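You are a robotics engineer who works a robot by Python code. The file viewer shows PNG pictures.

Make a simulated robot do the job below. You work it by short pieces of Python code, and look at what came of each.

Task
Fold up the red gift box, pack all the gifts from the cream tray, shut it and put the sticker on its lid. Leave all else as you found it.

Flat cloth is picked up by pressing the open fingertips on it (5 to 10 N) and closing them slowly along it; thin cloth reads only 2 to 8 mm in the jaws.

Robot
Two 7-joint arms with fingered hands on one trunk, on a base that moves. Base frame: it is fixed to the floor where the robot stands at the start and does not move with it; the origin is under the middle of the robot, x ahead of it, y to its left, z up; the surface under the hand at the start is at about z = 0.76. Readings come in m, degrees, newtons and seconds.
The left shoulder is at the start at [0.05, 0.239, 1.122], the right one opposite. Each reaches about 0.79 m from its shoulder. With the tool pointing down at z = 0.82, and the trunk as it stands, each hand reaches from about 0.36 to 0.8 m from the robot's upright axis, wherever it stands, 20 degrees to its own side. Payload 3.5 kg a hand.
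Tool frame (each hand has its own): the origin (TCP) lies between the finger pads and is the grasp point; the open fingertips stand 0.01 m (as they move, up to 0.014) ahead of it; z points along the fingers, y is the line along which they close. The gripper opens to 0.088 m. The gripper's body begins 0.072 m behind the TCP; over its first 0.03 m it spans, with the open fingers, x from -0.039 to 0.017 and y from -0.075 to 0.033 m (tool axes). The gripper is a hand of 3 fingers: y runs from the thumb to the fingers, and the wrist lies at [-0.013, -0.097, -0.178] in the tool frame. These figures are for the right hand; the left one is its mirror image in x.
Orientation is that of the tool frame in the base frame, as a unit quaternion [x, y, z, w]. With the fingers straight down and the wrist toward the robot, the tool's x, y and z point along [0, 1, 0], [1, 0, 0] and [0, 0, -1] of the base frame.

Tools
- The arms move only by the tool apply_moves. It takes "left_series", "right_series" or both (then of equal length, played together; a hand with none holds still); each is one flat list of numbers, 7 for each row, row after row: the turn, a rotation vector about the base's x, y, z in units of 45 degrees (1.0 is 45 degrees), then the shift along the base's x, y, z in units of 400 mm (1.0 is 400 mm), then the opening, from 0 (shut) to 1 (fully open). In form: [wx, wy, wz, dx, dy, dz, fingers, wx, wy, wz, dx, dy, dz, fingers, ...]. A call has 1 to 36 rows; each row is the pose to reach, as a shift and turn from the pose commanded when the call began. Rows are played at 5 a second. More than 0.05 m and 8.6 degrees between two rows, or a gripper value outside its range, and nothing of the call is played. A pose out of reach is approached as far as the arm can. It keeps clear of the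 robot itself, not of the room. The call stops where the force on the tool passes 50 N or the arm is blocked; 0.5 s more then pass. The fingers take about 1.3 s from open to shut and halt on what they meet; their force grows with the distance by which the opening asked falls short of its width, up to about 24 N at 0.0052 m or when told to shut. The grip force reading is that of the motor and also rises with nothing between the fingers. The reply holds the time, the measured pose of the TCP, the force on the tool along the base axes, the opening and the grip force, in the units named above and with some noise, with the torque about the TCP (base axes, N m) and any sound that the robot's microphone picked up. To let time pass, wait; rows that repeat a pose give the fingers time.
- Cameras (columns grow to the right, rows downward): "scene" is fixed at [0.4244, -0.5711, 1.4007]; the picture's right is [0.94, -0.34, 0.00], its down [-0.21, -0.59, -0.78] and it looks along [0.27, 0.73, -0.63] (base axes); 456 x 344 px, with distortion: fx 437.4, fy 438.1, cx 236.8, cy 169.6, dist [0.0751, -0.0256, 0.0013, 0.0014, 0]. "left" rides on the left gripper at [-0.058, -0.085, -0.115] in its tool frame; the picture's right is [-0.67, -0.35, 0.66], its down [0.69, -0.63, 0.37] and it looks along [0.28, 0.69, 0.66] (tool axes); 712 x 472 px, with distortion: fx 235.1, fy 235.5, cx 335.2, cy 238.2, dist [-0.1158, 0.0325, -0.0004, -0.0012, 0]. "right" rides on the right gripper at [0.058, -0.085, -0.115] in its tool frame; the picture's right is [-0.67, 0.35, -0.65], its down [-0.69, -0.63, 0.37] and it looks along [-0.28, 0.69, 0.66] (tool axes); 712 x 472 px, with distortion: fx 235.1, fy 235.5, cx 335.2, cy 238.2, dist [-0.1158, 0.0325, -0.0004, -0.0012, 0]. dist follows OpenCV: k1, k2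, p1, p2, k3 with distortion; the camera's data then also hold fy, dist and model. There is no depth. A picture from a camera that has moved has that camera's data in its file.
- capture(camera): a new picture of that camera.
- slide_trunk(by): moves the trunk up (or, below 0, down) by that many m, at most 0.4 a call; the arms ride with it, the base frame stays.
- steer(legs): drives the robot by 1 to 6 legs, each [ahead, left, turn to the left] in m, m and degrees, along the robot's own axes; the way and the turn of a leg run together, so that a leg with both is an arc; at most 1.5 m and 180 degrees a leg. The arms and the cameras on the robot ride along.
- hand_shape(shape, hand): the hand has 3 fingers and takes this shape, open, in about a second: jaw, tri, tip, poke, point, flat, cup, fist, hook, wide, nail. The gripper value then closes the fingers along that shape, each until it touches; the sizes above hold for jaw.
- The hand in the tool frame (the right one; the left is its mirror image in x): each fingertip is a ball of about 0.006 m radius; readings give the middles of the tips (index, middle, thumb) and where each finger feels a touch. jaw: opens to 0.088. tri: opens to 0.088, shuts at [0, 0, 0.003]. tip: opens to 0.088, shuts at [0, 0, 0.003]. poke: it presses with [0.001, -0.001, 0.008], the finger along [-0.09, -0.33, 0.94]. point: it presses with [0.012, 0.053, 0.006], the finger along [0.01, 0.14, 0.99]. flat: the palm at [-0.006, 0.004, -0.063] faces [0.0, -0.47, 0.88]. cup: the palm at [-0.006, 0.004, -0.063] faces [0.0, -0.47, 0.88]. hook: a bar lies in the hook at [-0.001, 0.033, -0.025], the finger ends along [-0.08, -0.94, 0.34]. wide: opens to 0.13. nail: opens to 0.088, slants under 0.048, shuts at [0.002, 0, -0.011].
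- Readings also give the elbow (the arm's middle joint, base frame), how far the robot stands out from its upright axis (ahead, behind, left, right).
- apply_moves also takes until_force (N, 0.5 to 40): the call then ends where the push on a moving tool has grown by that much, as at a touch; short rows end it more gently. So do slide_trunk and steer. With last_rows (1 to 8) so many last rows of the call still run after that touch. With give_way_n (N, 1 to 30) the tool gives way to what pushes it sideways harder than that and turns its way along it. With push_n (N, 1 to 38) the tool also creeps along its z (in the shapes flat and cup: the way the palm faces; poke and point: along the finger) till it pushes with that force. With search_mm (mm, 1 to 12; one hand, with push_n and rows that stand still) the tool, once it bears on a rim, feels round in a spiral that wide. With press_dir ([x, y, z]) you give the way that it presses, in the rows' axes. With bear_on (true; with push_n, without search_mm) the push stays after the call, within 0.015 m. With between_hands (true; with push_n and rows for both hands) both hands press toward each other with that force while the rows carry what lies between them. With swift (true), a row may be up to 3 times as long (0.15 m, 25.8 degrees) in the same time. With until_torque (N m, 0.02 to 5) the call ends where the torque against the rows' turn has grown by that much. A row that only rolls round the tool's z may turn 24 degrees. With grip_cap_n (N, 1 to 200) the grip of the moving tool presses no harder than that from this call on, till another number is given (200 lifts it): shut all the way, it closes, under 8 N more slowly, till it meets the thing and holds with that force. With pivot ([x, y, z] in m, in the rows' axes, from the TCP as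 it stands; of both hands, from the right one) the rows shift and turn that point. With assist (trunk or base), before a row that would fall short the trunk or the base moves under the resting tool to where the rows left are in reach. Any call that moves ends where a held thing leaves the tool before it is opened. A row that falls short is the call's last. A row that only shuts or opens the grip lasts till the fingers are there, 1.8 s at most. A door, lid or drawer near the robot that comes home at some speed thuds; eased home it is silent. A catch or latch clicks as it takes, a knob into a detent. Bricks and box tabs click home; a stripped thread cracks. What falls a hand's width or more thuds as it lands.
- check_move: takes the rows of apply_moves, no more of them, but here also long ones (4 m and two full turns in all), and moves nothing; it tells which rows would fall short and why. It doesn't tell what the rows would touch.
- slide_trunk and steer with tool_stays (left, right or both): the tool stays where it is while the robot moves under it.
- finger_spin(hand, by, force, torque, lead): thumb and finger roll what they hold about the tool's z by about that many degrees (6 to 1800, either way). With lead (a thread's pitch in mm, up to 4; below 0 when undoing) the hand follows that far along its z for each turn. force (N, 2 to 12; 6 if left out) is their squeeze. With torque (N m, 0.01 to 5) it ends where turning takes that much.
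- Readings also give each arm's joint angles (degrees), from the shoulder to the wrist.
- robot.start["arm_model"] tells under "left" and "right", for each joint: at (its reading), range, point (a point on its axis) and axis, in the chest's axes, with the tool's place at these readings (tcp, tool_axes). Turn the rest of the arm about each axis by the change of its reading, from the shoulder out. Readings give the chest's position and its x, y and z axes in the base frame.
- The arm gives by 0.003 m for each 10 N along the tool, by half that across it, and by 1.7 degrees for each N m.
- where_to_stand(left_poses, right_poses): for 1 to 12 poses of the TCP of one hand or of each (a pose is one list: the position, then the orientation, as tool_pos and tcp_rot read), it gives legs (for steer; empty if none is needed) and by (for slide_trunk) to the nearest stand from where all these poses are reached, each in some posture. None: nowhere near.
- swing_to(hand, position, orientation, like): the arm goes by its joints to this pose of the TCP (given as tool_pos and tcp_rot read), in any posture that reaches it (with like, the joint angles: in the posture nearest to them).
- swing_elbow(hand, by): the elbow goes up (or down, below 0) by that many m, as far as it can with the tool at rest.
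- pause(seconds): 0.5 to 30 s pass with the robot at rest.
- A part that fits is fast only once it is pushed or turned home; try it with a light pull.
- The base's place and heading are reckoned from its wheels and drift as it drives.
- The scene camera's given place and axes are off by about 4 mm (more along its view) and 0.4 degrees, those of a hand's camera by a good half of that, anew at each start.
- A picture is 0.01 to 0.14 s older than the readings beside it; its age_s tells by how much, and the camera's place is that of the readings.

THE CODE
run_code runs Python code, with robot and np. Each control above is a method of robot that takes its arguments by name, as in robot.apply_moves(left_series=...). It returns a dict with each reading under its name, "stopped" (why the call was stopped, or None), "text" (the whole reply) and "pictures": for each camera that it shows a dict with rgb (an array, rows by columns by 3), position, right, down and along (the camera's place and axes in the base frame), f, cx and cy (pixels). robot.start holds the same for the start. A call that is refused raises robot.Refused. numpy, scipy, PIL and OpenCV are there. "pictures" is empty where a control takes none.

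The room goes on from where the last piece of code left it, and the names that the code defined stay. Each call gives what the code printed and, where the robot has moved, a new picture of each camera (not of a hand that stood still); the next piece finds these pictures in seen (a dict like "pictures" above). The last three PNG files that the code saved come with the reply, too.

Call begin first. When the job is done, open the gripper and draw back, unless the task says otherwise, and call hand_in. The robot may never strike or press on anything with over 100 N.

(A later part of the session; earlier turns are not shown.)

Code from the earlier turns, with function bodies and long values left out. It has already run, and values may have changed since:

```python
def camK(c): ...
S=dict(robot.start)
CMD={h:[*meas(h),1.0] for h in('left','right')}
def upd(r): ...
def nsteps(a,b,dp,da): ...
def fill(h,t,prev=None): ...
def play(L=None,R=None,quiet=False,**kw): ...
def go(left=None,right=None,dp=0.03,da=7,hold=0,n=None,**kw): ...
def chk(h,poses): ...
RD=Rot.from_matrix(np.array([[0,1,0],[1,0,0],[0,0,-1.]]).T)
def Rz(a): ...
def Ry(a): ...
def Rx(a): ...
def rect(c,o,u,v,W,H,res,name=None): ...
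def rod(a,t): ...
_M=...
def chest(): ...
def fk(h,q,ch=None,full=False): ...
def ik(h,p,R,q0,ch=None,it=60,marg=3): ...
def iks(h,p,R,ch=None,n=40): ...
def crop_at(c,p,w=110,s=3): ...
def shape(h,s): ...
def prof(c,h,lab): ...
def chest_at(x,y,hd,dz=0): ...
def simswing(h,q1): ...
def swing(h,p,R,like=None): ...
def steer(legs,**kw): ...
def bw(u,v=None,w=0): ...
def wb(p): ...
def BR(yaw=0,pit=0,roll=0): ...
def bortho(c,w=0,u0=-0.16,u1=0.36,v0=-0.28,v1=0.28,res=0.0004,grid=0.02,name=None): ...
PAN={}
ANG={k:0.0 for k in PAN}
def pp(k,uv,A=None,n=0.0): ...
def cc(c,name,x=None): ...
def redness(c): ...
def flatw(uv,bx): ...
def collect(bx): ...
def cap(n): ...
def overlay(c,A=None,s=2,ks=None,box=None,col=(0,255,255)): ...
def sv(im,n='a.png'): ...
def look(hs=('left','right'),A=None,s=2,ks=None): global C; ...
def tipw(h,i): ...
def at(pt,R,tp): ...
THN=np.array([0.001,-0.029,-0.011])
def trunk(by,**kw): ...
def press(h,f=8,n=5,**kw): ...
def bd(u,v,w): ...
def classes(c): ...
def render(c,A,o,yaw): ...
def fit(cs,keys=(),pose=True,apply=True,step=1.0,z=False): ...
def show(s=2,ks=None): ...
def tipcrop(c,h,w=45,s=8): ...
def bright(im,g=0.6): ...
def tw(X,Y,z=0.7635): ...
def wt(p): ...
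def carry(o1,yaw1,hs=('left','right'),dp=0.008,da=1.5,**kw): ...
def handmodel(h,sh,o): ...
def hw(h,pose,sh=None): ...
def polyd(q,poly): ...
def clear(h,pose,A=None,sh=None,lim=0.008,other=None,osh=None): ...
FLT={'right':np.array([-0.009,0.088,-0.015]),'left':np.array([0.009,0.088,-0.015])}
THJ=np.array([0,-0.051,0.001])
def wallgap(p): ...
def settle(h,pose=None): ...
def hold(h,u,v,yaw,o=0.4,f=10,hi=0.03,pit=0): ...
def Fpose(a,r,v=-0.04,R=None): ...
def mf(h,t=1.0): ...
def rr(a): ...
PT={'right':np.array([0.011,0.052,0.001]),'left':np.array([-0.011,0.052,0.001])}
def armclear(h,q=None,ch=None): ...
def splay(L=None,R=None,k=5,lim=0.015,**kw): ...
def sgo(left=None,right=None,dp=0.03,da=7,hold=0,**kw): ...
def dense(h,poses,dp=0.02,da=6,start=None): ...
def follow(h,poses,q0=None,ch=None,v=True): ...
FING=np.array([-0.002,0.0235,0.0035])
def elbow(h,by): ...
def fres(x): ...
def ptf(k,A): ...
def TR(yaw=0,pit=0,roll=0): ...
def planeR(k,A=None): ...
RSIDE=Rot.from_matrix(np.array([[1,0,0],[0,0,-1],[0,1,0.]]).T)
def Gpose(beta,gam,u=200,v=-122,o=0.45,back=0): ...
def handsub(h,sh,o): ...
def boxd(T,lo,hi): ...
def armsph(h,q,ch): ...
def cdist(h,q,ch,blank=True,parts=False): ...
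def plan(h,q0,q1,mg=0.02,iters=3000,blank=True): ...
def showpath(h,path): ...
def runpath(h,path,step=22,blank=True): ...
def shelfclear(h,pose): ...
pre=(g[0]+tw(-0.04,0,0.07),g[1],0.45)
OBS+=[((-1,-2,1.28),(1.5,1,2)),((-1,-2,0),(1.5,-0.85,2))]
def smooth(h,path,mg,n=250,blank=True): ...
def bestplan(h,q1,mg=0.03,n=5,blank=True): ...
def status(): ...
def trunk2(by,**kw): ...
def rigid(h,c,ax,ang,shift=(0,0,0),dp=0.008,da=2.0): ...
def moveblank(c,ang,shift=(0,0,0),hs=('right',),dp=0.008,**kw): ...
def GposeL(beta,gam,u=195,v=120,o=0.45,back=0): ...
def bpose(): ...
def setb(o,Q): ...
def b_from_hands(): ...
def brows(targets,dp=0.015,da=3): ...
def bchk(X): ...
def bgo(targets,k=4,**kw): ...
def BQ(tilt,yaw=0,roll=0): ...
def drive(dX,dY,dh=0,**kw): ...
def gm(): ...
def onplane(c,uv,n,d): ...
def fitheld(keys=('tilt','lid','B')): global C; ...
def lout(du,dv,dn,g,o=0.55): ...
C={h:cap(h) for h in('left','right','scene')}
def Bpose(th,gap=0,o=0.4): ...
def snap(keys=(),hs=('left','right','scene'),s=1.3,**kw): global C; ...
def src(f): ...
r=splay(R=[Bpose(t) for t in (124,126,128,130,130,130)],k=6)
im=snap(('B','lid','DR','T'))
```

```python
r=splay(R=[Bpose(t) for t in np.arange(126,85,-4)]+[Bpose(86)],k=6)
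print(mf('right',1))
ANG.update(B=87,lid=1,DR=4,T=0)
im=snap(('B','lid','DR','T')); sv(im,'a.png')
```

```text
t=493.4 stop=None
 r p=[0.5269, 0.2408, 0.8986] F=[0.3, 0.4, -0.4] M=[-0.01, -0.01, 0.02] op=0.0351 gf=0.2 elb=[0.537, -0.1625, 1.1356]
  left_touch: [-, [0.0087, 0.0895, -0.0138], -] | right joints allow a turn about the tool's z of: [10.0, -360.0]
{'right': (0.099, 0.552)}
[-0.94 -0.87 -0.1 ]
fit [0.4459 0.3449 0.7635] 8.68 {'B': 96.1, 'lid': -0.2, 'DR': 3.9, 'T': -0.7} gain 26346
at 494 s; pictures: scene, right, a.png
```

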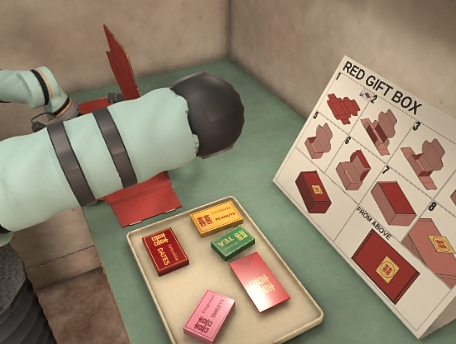

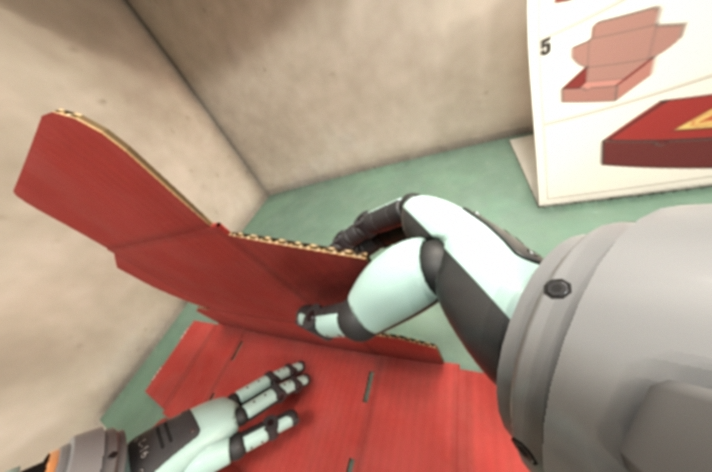

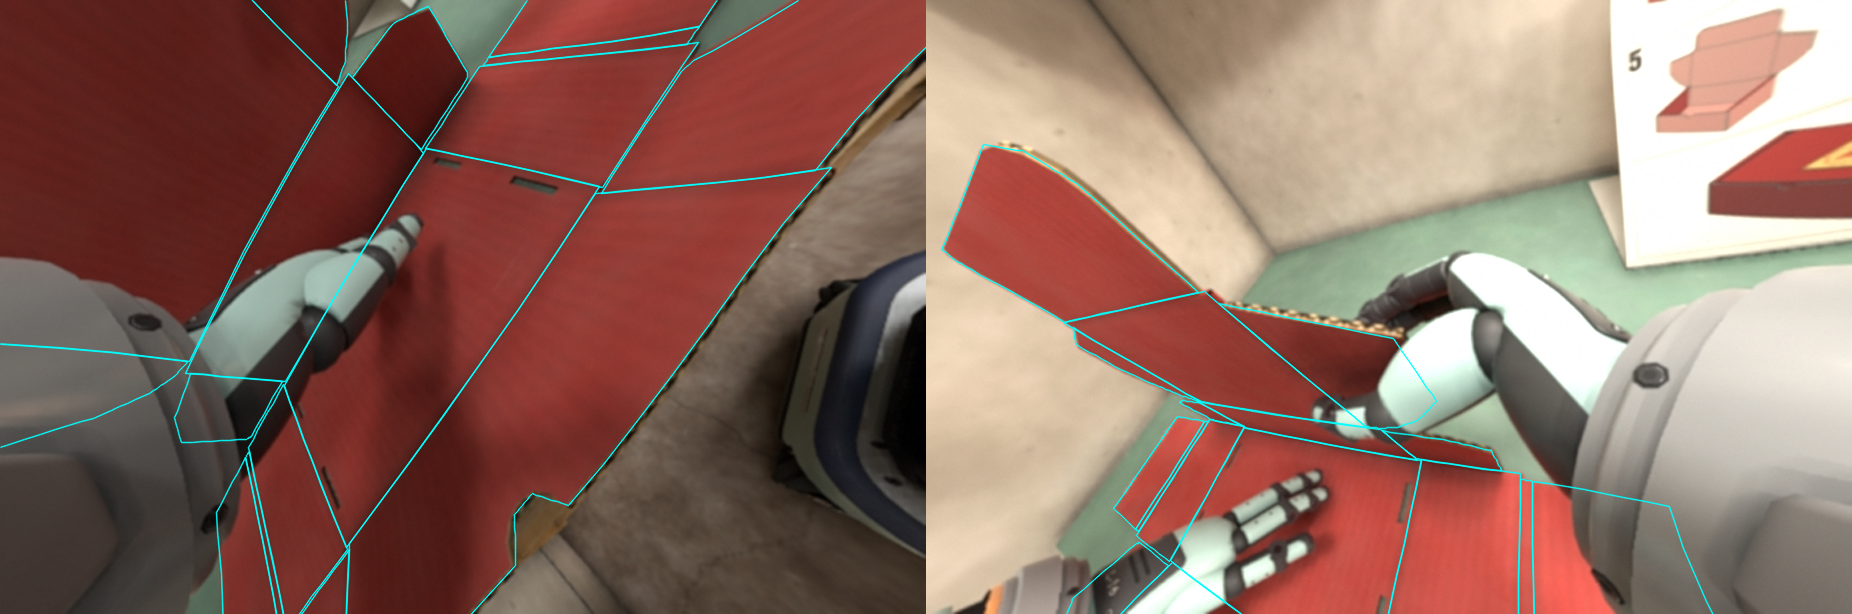

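```python
for i in range(2):
    robot.pause(seconds=6)
    im=snap(('B','lid'),hs=('left','right'),pose=False)
print(S['t'])
```

```text
fit [0.4459 0.3449 0.7635] 8.68 {'B': 96.2, 'lid': -0.3} gain 54
fit [0.4459 0.3449 0.7635] 8.68 {'B': 96.1, 'lid': -0.2} gain 23
494.4
at 506 s; pictures: scene
```

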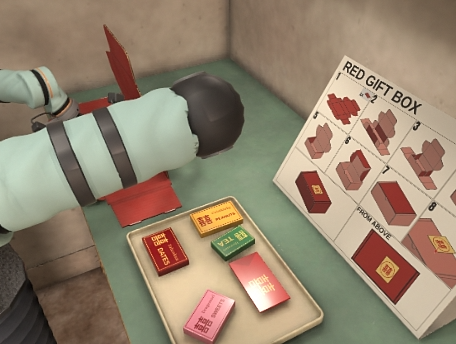

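```python
r=splay(R=[Bpose(t) for t in (89,92,92)],k=6); print(mf('right',1))
im=snap(('B','lid'),hs=('left','right'),pose=False)
r=splay(R=[Bpose(t) for t in (88,84,80,76,72,72)],k=6); print(mf('right',1))
ANG['B']=84
im=snap(('B','lid','DR'),hs=('left','right'),pose=False)
r=splay(R=[Bpose(t) for t in (76,80,84,88,88)],k=6); print(mf('right',1))
ANG['B']=92
im=snap(('B','lid','DR'),hs=('left','right'),pose=False); sv(im)
```

```text
t=507.5 stop=None
 r p=[0.5137, 0.2384, 0.8976] F=[0.1, 0.2, -0.3] M=[0.0, -0.03, 0.01] op=0.0351 gf=0.1 elb=[0.5355, -0.1449, 1.1407]
  left_touch: [-, [0.0087, 0.0892, -0.0137], -] | right joints allow a turn about the tool's z of: [10.0, -360.0]
{'right': (0.095, 0.552)}
[-0.06 -0.4   0.  ]
fit [0.4459 0.3449 0.7635] 8.68 {'B': 97.7, 'lid': -2.6} gain 139
t=509.9 stop=None
 r p=[0.5598, 0.2472, 0.8939] F=[0.1, -0.5, 0.1] M=[0.04, 0.0, 0.01] op=0.0351 gf=0.1 elb=[0.5361, -0.1646, 1.1412]
  left_touch: [-, [0.0083, 0.0891, -0.014], -] | right_touch: [-, -, [0.0108, -0.0197, -0.0532]] | right joints allow a turn about the tool's z of: [0.0, -360.0]
{'right': (0.101, 0.554)}
[ 0.61 -1.31 -0.1 ]
fit [0.4459 0.3449 0.7635] 8.68 {'B': 83.9, 'lid': -1.4, 'DR': 2.3} gain 1443
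t=512.3 stop=None
 r p=[0.5228, 0.2396, 0.8983] F=[0.1, -0.3, 0.3] M=[0.03, -0.01, 0.0] op=0.0351 gf=0.1 elb=[0.5321, -0.1441, 1.1543]
  left_touch: [-, [0.0088, 0.0897, -0.0131], -] | right joints allow a turn about the tool's z of: [10.0, -360.0]
{'right': (0.099, 0.552)}
[-0.03 -0.2   0.7 ]
fit [0.4459 0.3449 0.7635] 8.68 {'B': 89.9, 'lid': -4.0, 'DR': 3.5} gain 9042
at 513 s; pictures: scene, right, a.png
```

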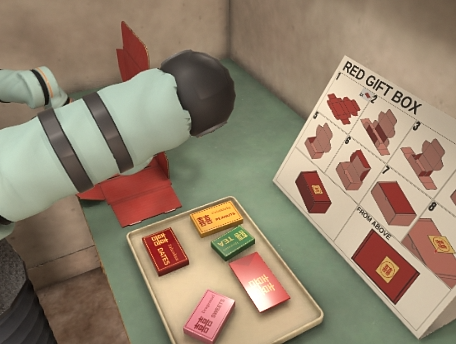

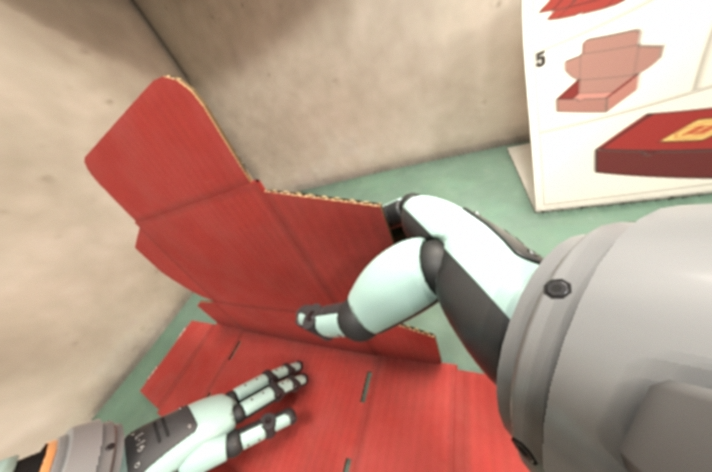

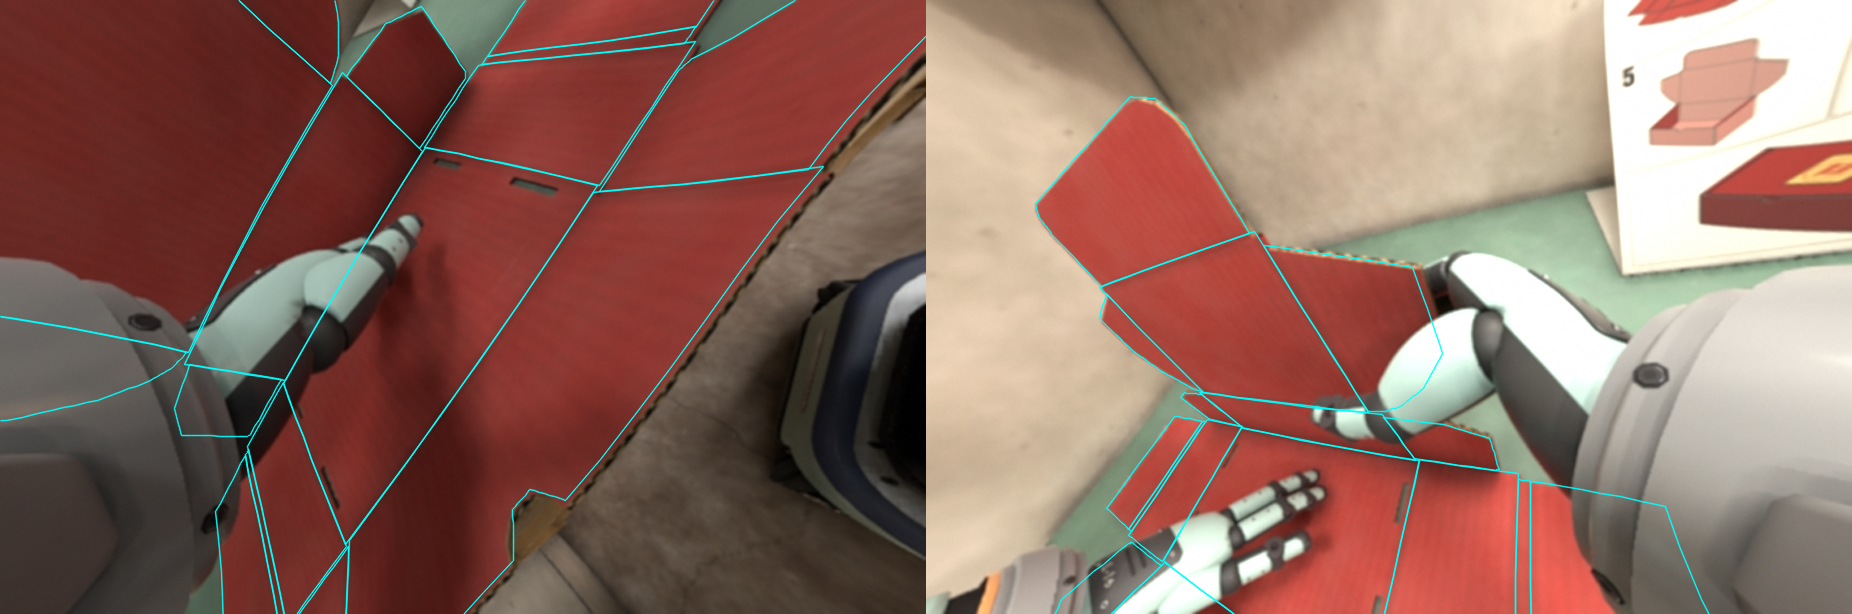

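```python
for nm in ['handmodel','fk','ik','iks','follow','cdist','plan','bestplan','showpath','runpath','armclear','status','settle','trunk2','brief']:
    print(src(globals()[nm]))
print(OBS); print(THN,THJ,FING,FLT,PT); print(RSIDE.as_matrix().round(2),RD.as_matrix().round(2))
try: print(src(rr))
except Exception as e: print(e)
```

```text
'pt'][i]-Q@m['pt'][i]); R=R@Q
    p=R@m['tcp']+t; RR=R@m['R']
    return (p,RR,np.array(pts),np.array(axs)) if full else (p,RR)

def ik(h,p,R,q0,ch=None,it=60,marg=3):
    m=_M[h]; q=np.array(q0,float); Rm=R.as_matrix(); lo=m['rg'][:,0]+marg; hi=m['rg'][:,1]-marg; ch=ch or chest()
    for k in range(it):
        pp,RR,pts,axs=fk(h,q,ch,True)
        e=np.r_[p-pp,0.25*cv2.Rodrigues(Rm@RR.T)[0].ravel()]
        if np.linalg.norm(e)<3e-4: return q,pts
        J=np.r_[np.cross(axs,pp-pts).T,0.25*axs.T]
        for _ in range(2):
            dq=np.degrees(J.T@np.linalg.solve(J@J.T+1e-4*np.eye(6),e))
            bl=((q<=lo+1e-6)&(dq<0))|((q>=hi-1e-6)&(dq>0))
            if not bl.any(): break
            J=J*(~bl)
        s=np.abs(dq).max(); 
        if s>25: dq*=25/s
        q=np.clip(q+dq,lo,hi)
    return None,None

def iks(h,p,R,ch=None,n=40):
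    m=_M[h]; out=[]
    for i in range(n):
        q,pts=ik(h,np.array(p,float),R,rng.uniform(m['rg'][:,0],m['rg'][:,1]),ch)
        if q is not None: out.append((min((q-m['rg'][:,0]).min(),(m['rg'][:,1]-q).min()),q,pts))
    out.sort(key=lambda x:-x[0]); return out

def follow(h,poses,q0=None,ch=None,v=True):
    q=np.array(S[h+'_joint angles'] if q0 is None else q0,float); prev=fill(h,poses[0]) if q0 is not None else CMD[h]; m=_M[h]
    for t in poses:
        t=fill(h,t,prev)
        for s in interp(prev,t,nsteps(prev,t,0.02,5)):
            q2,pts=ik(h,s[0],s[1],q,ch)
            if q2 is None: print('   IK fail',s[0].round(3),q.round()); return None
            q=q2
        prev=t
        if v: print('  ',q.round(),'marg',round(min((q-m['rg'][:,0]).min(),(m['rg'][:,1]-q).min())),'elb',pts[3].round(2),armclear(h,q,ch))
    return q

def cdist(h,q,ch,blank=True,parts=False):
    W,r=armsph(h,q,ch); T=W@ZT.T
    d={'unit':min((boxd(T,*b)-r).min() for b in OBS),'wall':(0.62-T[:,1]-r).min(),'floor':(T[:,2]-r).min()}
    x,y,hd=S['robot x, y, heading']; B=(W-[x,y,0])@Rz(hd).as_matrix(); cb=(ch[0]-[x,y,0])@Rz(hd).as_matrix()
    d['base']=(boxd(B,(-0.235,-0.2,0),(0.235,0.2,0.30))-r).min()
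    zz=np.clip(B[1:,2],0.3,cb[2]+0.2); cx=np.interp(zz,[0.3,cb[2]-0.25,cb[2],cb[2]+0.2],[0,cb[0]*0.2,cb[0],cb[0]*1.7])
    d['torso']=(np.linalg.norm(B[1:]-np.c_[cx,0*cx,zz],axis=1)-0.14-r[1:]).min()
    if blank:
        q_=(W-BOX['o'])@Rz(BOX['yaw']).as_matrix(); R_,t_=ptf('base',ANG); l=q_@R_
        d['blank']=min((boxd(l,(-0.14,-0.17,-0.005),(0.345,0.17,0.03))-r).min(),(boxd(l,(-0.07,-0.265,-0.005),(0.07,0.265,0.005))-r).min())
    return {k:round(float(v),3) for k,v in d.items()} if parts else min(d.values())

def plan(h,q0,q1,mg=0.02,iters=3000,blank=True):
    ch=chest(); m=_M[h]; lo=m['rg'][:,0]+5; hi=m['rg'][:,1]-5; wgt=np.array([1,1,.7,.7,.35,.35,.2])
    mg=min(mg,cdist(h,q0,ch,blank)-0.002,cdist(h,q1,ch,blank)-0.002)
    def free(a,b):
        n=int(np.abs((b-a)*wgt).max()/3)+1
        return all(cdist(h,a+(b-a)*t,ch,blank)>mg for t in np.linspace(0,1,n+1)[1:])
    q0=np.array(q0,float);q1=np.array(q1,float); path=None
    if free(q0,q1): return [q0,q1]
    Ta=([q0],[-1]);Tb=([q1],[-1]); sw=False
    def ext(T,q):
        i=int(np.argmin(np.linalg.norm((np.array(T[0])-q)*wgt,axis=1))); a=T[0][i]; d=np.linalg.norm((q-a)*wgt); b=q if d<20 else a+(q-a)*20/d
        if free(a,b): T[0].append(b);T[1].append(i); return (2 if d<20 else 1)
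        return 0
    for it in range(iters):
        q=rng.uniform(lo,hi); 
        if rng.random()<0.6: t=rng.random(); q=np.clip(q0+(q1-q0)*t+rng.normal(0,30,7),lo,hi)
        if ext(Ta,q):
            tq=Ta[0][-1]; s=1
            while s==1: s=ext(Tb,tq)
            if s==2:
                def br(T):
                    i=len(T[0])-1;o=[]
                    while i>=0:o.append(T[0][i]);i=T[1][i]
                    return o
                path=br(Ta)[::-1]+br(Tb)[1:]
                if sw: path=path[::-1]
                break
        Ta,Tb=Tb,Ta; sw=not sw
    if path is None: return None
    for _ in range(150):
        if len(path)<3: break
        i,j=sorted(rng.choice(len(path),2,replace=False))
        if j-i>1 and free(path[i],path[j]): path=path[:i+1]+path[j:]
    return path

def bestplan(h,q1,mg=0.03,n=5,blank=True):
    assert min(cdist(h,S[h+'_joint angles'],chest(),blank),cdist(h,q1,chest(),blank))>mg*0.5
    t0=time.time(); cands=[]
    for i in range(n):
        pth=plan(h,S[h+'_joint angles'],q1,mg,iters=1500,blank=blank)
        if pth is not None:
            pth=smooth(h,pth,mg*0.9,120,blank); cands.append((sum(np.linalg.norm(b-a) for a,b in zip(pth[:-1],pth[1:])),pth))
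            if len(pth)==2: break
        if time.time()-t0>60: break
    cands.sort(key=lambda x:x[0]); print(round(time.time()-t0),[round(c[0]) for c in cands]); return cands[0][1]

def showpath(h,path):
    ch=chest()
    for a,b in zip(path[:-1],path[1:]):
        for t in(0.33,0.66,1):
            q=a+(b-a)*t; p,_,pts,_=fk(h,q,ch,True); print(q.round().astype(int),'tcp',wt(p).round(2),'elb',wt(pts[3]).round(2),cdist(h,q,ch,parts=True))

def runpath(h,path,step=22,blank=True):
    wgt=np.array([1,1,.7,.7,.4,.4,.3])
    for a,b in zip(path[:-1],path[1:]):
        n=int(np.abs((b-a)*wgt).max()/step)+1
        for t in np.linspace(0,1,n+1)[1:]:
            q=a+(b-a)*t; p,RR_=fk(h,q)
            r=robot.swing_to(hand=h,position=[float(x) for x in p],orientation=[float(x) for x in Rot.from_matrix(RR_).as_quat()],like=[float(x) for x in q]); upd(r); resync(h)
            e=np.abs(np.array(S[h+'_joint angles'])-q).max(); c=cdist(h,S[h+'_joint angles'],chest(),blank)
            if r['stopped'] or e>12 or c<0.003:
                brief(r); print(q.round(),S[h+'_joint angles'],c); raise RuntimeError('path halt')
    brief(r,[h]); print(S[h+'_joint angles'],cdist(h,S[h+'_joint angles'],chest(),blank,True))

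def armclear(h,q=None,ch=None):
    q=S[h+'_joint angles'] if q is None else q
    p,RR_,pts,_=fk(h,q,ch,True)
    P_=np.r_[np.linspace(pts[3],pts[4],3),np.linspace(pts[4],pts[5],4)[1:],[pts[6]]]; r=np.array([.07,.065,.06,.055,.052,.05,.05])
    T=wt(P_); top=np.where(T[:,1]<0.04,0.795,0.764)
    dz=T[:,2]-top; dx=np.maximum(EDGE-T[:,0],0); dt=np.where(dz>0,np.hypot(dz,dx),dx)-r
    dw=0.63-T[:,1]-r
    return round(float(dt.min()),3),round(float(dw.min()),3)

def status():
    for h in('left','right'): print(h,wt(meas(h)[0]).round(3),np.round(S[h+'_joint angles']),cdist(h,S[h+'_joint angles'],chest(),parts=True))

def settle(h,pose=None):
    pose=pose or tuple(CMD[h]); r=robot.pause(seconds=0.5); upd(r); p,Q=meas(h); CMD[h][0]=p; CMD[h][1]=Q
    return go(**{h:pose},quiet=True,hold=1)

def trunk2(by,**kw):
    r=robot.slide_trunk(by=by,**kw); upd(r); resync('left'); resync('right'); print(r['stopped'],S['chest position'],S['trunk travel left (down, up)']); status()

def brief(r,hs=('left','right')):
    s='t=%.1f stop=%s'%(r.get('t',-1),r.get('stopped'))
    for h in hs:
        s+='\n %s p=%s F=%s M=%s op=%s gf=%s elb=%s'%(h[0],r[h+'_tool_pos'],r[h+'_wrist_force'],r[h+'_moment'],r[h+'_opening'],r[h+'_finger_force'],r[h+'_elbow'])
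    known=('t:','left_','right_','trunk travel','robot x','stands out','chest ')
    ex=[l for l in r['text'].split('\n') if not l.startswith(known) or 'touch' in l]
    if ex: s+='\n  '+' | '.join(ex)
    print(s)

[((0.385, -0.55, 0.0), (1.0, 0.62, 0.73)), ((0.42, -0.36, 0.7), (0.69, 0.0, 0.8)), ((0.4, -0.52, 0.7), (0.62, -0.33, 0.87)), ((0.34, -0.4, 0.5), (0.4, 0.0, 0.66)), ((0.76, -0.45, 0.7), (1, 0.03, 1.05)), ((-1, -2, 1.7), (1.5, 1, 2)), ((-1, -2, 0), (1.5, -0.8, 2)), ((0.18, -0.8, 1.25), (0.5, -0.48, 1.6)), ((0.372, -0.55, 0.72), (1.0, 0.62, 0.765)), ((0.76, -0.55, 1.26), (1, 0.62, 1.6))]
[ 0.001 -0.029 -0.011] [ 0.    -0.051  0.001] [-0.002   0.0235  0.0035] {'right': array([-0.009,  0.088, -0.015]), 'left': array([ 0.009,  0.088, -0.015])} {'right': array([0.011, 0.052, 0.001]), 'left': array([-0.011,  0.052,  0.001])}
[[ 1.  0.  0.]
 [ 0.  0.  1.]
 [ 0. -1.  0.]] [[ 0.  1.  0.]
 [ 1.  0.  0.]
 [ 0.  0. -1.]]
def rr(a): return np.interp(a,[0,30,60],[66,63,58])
at 513 s; pictures: none, as the robot has not moved
```

```python
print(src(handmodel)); print(_M['right']['rg'].T,_M['left']['rg'].T); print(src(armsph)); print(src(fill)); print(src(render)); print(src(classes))
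r=splay(R=[Bpose(t) for t in (91,94,96,96,92,88,85,85)],k=8); print(mf('right',1))
ANG.update(B=90,lid=0)
im=snap(('B','lid','DR'),hs=('left','right'),pose=True); sv(im)
```

```text
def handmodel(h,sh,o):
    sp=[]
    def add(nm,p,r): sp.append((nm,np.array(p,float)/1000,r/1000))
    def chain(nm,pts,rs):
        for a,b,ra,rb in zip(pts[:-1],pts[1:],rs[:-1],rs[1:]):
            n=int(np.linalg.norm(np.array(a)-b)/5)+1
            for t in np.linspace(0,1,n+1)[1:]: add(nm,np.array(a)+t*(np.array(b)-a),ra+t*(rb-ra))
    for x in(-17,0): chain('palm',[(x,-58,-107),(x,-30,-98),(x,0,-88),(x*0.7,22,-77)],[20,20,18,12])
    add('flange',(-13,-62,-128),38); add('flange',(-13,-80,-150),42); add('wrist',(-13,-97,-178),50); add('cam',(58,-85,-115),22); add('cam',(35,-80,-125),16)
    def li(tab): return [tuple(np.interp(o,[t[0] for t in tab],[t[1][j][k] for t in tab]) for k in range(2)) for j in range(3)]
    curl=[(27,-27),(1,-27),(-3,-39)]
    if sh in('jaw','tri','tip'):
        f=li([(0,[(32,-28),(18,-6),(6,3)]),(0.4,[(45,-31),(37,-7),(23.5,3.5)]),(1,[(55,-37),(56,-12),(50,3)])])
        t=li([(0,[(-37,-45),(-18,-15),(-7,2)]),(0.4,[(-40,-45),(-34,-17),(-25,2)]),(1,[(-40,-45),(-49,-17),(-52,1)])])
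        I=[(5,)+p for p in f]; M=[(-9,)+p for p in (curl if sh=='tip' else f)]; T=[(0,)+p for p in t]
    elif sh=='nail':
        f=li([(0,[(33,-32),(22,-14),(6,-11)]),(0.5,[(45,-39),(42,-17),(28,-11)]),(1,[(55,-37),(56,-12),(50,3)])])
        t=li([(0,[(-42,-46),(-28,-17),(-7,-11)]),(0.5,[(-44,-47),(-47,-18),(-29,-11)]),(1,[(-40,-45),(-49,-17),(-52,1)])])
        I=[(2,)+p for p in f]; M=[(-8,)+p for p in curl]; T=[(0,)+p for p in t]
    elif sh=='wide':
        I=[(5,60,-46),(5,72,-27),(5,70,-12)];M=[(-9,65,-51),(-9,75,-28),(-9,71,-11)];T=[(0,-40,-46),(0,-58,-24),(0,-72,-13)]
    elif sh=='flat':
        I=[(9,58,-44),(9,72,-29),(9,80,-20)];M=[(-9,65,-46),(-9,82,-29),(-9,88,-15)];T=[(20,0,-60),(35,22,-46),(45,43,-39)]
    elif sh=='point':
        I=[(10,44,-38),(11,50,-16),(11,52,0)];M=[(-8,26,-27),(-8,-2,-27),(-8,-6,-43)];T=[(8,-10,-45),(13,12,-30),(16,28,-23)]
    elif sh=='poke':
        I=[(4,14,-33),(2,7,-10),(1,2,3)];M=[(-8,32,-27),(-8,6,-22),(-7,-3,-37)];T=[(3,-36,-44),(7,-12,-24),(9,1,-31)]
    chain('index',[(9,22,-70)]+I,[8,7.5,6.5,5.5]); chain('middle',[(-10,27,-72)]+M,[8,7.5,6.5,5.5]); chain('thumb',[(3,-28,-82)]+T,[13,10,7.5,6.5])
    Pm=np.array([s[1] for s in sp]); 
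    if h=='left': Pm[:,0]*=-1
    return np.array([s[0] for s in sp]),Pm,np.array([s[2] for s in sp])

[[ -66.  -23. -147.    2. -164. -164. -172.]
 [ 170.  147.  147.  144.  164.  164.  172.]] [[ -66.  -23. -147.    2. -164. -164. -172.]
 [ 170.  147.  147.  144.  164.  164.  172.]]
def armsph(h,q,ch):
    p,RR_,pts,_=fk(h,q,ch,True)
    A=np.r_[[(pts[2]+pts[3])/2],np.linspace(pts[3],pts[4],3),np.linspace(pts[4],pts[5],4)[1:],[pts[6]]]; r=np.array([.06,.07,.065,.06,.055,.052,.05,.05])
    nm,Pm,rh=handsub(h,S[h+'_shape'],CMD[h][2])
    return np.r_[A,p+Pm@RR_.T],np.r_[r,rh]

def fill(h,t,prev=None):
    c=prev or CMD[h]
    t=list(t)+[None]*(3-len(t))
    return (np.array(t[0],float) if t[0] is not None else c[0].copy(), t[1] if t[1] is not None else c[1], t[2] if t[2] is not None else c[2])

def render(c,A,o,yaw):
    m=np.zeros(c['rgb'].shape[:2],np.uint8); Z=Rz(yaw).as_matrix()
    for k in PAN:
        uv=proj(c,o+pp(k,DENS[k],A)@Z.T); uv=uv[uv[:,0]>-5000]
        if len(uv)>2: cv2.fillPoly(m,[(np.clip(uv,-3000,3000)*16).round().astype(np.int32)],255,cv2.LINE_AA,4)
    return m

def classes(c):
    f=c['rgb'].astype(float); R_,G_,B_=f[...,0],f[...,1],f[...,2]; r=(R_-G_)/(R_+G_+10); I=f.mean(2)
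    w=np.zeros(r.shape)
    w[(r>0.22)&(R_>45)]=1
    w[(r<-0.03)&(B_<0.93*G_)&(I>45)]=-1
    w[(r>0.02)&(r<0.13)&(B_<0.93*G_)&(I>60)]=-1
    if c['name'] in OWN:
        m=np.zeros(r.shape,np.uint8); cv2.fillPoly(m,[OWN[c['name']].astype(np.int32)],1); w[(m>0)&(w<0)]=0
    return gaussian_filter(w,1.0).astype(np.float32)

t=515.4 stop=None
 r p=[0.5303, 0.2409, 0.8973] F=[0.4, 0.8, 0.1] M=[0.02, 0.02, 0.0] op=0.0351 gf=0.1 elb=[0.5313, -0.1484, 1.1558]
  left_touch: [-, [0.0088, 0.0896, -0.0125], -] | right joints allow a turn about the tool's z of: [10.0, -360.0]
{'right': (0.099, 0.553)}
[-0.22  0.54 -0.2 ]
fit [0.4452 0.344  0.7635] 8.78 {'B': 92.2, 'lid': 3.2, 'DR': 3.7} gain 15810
at 516 s; pictures: scene, right, a.png
```

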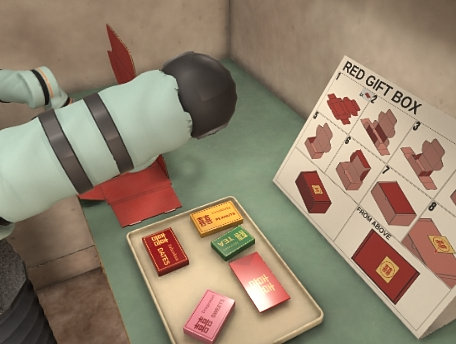

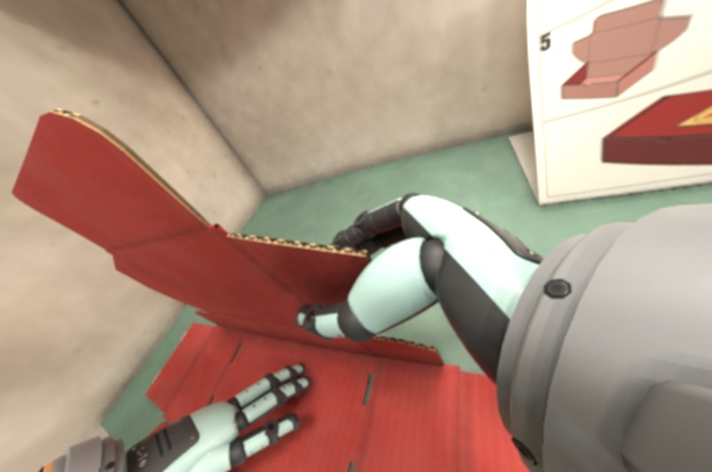

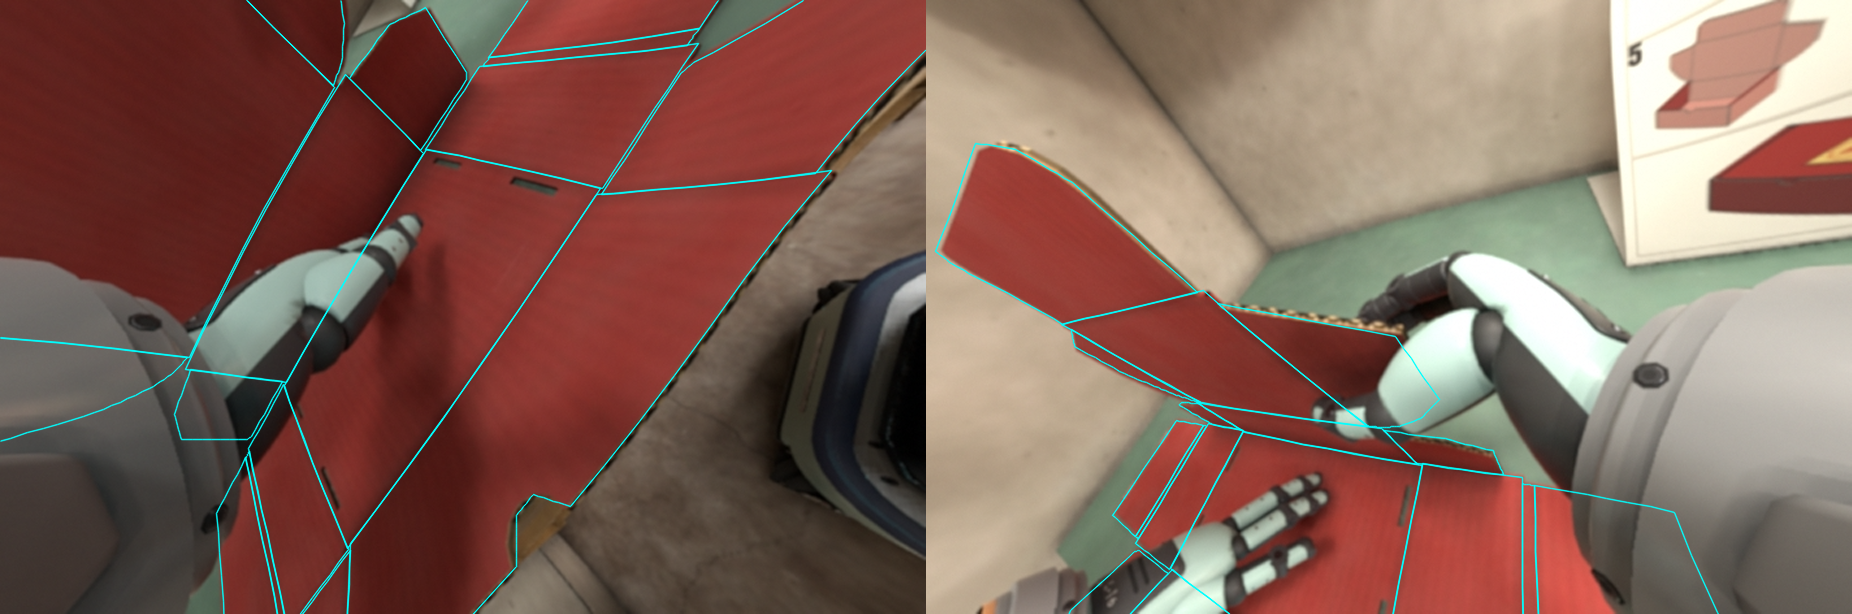

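```python
r=splay(R=[Bpose(t) for t in (81,78,76,76,79,82,82)],k=8)
p,R,o=Bpose(82)
P1=(p+R.apply([0,0,-0.075]),R,0.4)
print(wb(P1[0])); follow('right',[P1]); 
sgo(right=P1)
ANG.update(B=88,lid=0)
im=snap(('B','lid','DR'),pose=True); sv(im)
```

```text
t=517.9 stop=None
 r p=[0.5362, 0.2406, 0.8991] F=[-0.3, 0.4, -0.5] M=[0.0, 0.03, 0.01] op=0.0351 gf=0.2 elb=[0.5372, -0.1579, 1.1522]
  left_touch: [-, [0.0087, 0.09, -0.0122], -] | right joints allow a turn about the tool's z of: [10.0, -360.0]
{'right': (0.101, 0.555)}
[ 0.07830991 -0.18669998  0.15846312]
   [ 112.   62. -119.  124.  153.   47.   19.] marg 11 elb [ 0.53 -0.23  1.17] (0.123, 0.623)
t=519.0 stop=None
 r p=[0.552, 0.1732, 0.9232] F=[0.7, -0.2, 0.0] M=[0.02, -0.02, -0.01] op=0.0351 gf=0.0 elb=[0.5281, -0.2348, 1.1691]
  left_touch: [-, [0.0084, 0.0891, -0.0124], -] | right joints allow a turn about the tool's z of: [10.0, -300.0]
{'right': (0.125, 0.626)}
fit [0.4457 0.3437 0.7635] 8.48 {'B': 87.5, 'lid': 0.2, 'DR': 1.8} gain 796
at 519 s; pictures: scene, right, a.png
```

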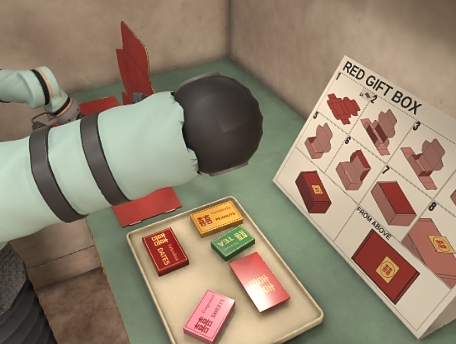

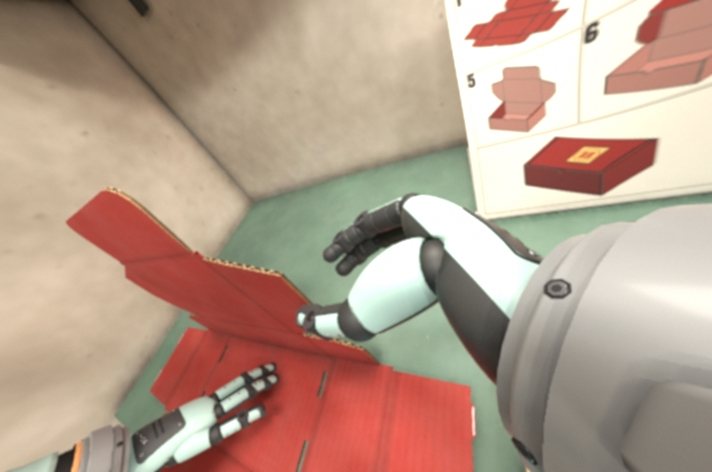

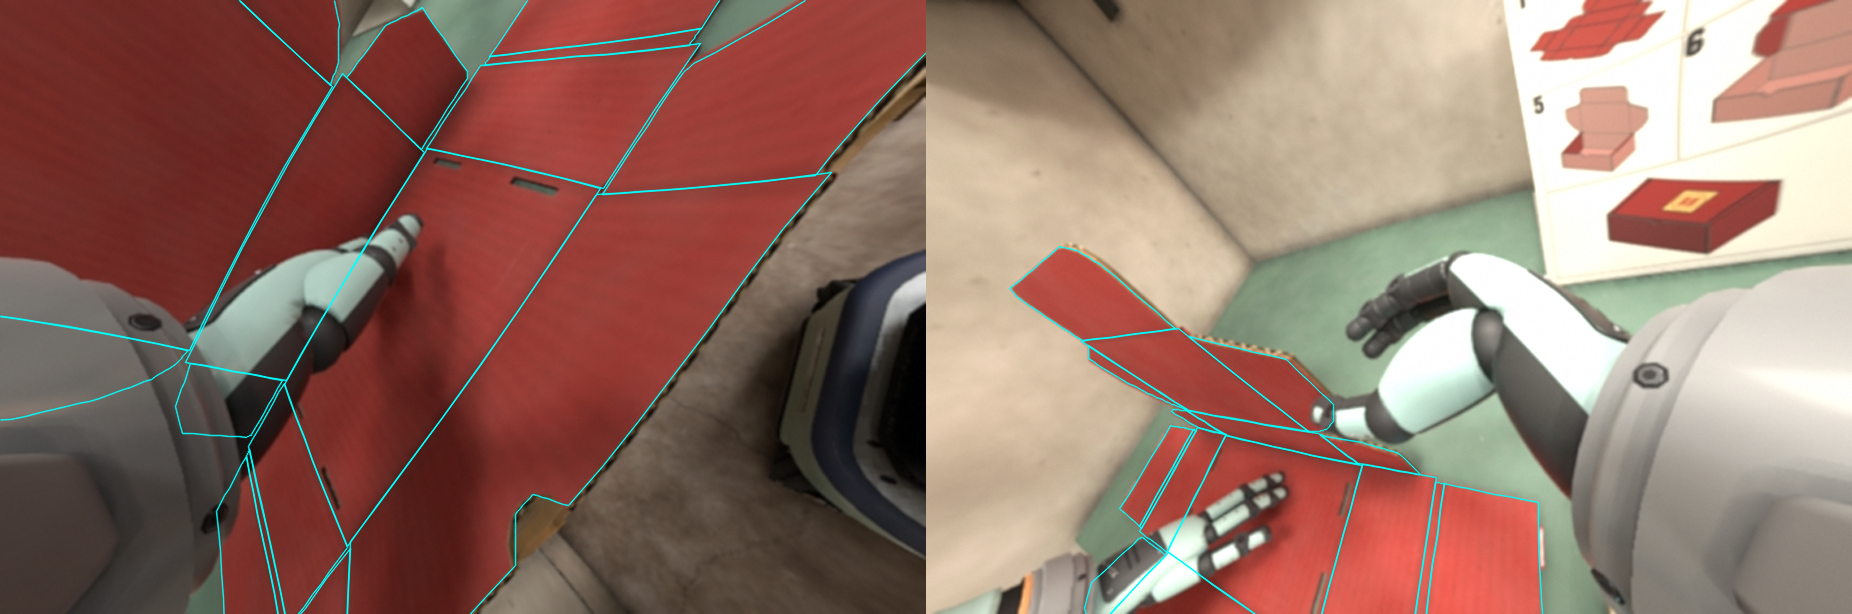

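```python
ANG.update(lid=0,T=0,DR=2)
def pdist(h,pose,k,A,sh,only=None):
    nm,W,r=hw(h,pose,sh); q=wb(W); R,t=ptf(k,A); l=(q-t)@R+[0,0,0.0015]
    d=np.hypot(polyd(l[:,:2],np.array(PAN[k][3])/1000),l[:,2])-r-0.0015
    i=d.argmin(); return d[i],str(nm[i]),l[i]*1000
def touchpose(h,k,uv,A,R,o,tp,sh,side=-1,gap=0):
    "hand touches panel k from outside (side -1) or inside (+1) with tool point tp over flat uv"
    n=40.0
    for it in range(60):
        P=(at(bw(pp(k,uv,A,side*n-1.5)),R,tp),R,o); d=pdist(h,P,k,A,sh)[0]*1000-gap
        if abs(d)<0.1: break
        n-=d*0.8
    return P
TIP={'right':np.array([0.001,0.0,0.003]),'left':np.array([-0.001,0.0,0.003])}
def earpose(h,k,a,R,r=48,w=35,o=0.05,sh='jaw',gap=0):
    su=1 if k[1]=='B' else -1; sv_=1 if k[2]=='L' else -1
    return touchpose(h,k,(su*(69+w),sv_*(106+r)),dict(ANG,**{k:a}),R,o,TIP[h],sh,-1,gap)
RE=BR(75,-45)
EP=[]
for a in (0,20,40,60,80,100,120):
    P=earpose('right','eBR',a,RE); EP.append(P); A=dict(ANG,eBR=a)
    print(a,wb(P[0]).round(3),pdist('right',P,'eBR',A,'jaw')[1:],clear('right',P,A,'jaw',lim=0.02,other=CMD['left'],osh='flat'))
up=(bw(0.09,-0.23,0.12),RE,0.05)
follow('right',[up]+EP)
for m,q,pts in iks('right',EP[0][0],RE)[:8]: print(round(m),q.round(),wt(pts[3]).round(2),armclear('right',q))
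```

```text
0 [ 0.085 -0.156  0.036] ('index', array([ 137.26120708, -148.35438808,   -8.21590111])) {'eBR:thumb': 2, 'eBR:index': 2, 'eBR:middle': 15, 'DR:index': 16}
20 [ 0.069 -0.159  0.037] ('index', array([ 133.09379975, -148.98008555,   -8.37549465])) {'eBR:thumb': 9, 'eBR:index': 1, 'eBR:middle': 15, 'DR:index': 16, 'DR:middle': 19}
40 [ 0.053 -0.156  0.038] ('index', array([ 124.75898509, -149.07483014,   -8.03888795])) {'eBR:thumb': 13, 'eBR:index': 1, 'eBR:middle': 14, 'DR:middle': 17}
60 [ 0.039 -0.148  0.038] ('index', array([ 124.75898509, -152.00370956,   -8.03693525])) {'eBR:thumb': 16, 'eBR:index': 2, 'eBR:middle': 11}
80 [ 0.027 -0.135  0.039] ('index', array([ 124.75898509, -155.17337107,   -8.03670308])) {'eBR:thumb': 18, 'eBR:index': 2, 'eBR:middle': 7}
100 [ 0.021 -0.117  0.039] ('index', array([ 124.75898509, -158.20150672,   -8.03821946])) {'eBR:thumb': 17, 'eBR:index': 2, 'eBR:middle': 3}
120 [ 0.02  -0.101  0.039] ('middle', array([ 125.35920801, -147.21145872,   -8.0355146 ])) {'eBR:thumb': 18, 'eBR:index': 5, 'eBR:middle': 2}
   [ 106.   67. -124.  113.   86.   44.  -18.] marg 23 elb [ 0.53 -0.27  1.14] (0.088, 0.675)
   [  95.   48. -120.   98.   93.   49.  -28.] marg 27 elb [ 0.54 -0.18  1.07] (0.005, 0.602)
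   [  94.   49. -120.  102.   95.   50.  -32.] marg 27 elb [ 0.54 -0.19  1.07] (0.005, 0.604)
   [  94.   49. -119.  105.   98.   51.  -37.] marg 28 elb [ 0.54 -0.19  1.07] (0.006, 0.601)
   [  94.   48. -119.  107.  101.   52.  -42.] marg 28 elb [ 0.54 -0.18  1.07] (0.007, 0.593)
   [  94.   46. -118.  108.  105.   53.  -46.] marg 29 elb [ 0.54 -0.17  1.07] (0.007, 0.58)
   [  95.   43. -117.  107.  108.   53.  -48.] marg 30 elb [ 0.54 -0.16  1.06] (0.007, 0.562)
   [  95.   40. -117.  105.  110.   53.  -48.] marg 30 elb [ 0.54 -0.14  1.06] (0.008, 0.546)
46 [ 47.  44. -51.  98. 100.  -6. -44.] [ 0.42 -0.33  0.89] (0.005, 0.601)
46 [ 51.  47. -57.  98. -30.   1.  86.] [ 0.44 -0.34  0.91] (0.005, 0.602)
46 [ 50.  47. -56.  98. -55.   2. 110.] [ 0.43 -0.34  0.91] (0.005, 0.602)
46 [ 51.  47. -57.  98. -47.   2. 103.] [ 0.43 -0.34  0.91] (0.005, 0.602)
46 [ 51.  47. -58.  98. -14.   1.  70.] [ 0.44 -0.34  0.91] (0.005, 0.602)
46 [ 51.  47. -57.  98. -34.   1.  90.] [ 0.44 -0.34  0.91] (0.005, 0.601)
44 [ 50.  46. -56.  98. 120.  -2. -63.] [ 0.43 -0.34  0.91] (0.005, 0.601)
37 [ 29.  14. -13.  97.  86. -49. -39.] [ 0.32 -0.25  0.8 ] (-0.057, 0.602)
at 519 s; pictures: none, as the robot has not moved
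```

```python
RE=BR(70,-28,0)
EP=[]
for a in (0,20,40,60,80,100,120):
    P=earpose('right','eBR',a,RE,r=np.interp(a,[0,60,120],[52,50,46]),w=30); EP.append(P); A=dict(ANG,eBR=a)
    print(a,wb(P[0]).round(3),pdist('right',P,'eBR',A,'jaw')[1:],clear('right',P,A,'jaw',lim=0.02,other=CMD['left'],osh='flat'))
up=(bw(0.10,-0.23,0.12),RE,0.05); pre=(EP[0][0]+bd([0.015,-0.015,0.0]),RE,0.05)
print(clear('right',up,None,'jaw',0.03),clear('right',pre,None,'jaw',0.03))
follow('right',[up,pre]+EP)
```

```text
0 [ 0.085 -0.16   0.032] ('thumb', array([  99.41712604, -173.06960198,   -7.97692216])) {'eBR:thumb': 1, 'eBR:index': 5, 'eBR:middle': 18, 'DR:palm': 11, 'DR:index': 11}
20 [ 0.068 -0.161  0.033] ('index', array([ 138.19592751, -143.17795188,   -8.66712327])) {'eBR:thumb': 9, 'eBR:index': 2, 'eBR:middle': 16, 'DR:palm': 14, 'DR:index': 14, 'DR:middle': 14}
40 [ 0.054 -0.159  0.033] ('index', array([ 138.19592751, -145.29232179,   -8.6218572 ])) {'eBR:thumb': 16, 'eBR:index': 2, 'eBR:middle': 15, 'DR:palm': 16, 'DR:index': 18, 'DR:middle': 13}
60 [ 0.039 -0.153  0.034] ('index', array([ 133.88599137, -148.77284941,   -8.69679231])) {'eBR:index': 2, 'eBR:middle': 12, 'DR:middle': 18}
80 [ 0.027 -0.141  0.035] ('index', array([ 133.88599137, -152.38516348,   -8.61913571])) {'eBR:index': 2, 'eBR:middle': 8}
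100 [ 0.02  -0.123  0.035] ('index', array([ 129.57605524, -156.12042441,   -8.52840045])) {'eBR:index': 2, 'eBR:middle': 4}
120 [ 0.018 -0.106  0.035] ('middle', array([ 134.46991307, -146.02955096,   -8.69303312])) {'eBR:index': 4, 'eBR:middle': 2}
Traceback (most recent call last):
  File "code104", line 6, in <module>
    up=(bw(0.10,-0.23,0.12),RE,0.05); pre=(EP[0][0]+bd([0.015,-0.015,0.0]),RE,0.05)
                                                    ~~^^^^^^^^^^^^^^^^^^^^
TypeError: bd() missing 2 required positional arguments: 'v' and 'w'
at 519 s; pictures: none, as the robot has not moved
```

```python
up=(bw(0.10,-0.23,0.12),RE,0.05); pre=(EP[0][0]+bd(0.015,-0.012,0.0),RE,0.05)
D=dense('right',[up,pre])
print([clear('right',P,None,'jaw',0.008) for P in D])
q=follow('right',[up,pre]+EP)
if q is not None:
    splay(R=D)
    im=snap(('B','eBR'),pose=True); sv(im)
```

```text
[{}, {}, {}, {}, {}, {}, {}, {}, {}, {}, {}, {}, {}, {}, {}, {}, {}, {}, {}, {}, {}, {}]
   [ 120.   63. -132.  114.  114.   26.  -23.] marg 15 elb [ 0.52 -0.24  1.2 ] (0.127, 0.653)
   [ 109.   46. -130.  101.  118.   36.  -29.] marg 17 elb [ 0.54 -0.15  1.13] (0.039, 0.595)
   [ 110.   43. -131.  103.  122.   39.  -33.] marg 16 elb [ 0.53 -0.14  1.14] (0.039, 0.583)
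   [ 111.   43. -132.  107.  125.   43.  -37.] marg 15 elb [ 0.53 -0.14  1.14] (0.04, 0.584)
   [ 112.   42. -133.  110.  127.   45.  -41.] marg 14 elb [ 0.53 -0.13  1.15] (0.04, 0.583)
   [ 113.   40. -133.  112.  129.   48.  -44.] marg 14 elb [ 0.53 -0.12  1.15] (0.041, 0.576)
   [ 114.   38. -133.  112.  132.   51.  -46.] marg 14 elb [ 0.53 -0.11  1.15] (0.041, 0.564)
   [ 114.   34. -132.  111.  135.   51.  -47.] marg 15 elb [ 0.52 -0.09  1.15] (0.042, 0.547)
   [ 115.   32. -131.  109.  137.   51.  -47.] marg 16 elb [ 0.52 -0.08  1.15] (0.065, 0.53)
t=525.6 stop=None
 r p=[0.5702, 0.1896, 0.7976] F=[-0.8, 0.2, -0.4] M=[0.01, 0.03, 0.01] op=0.0027 gf=0.1 elb=[0.5402, -0.1672, 1.1247]
  left_touch: [-, [0.009, 0.0891, -0.0125], -] | right joints allow a turn about the tool's z of: [40.0, -10.0]
{'right': (0.042, 0.597)}
fit [0.4453 0.3435 0.7635] 8.78 {'B': 87.2, 'eBR': 1.9} gain 502
at 526 s; pictures: scene, right, a.png
```

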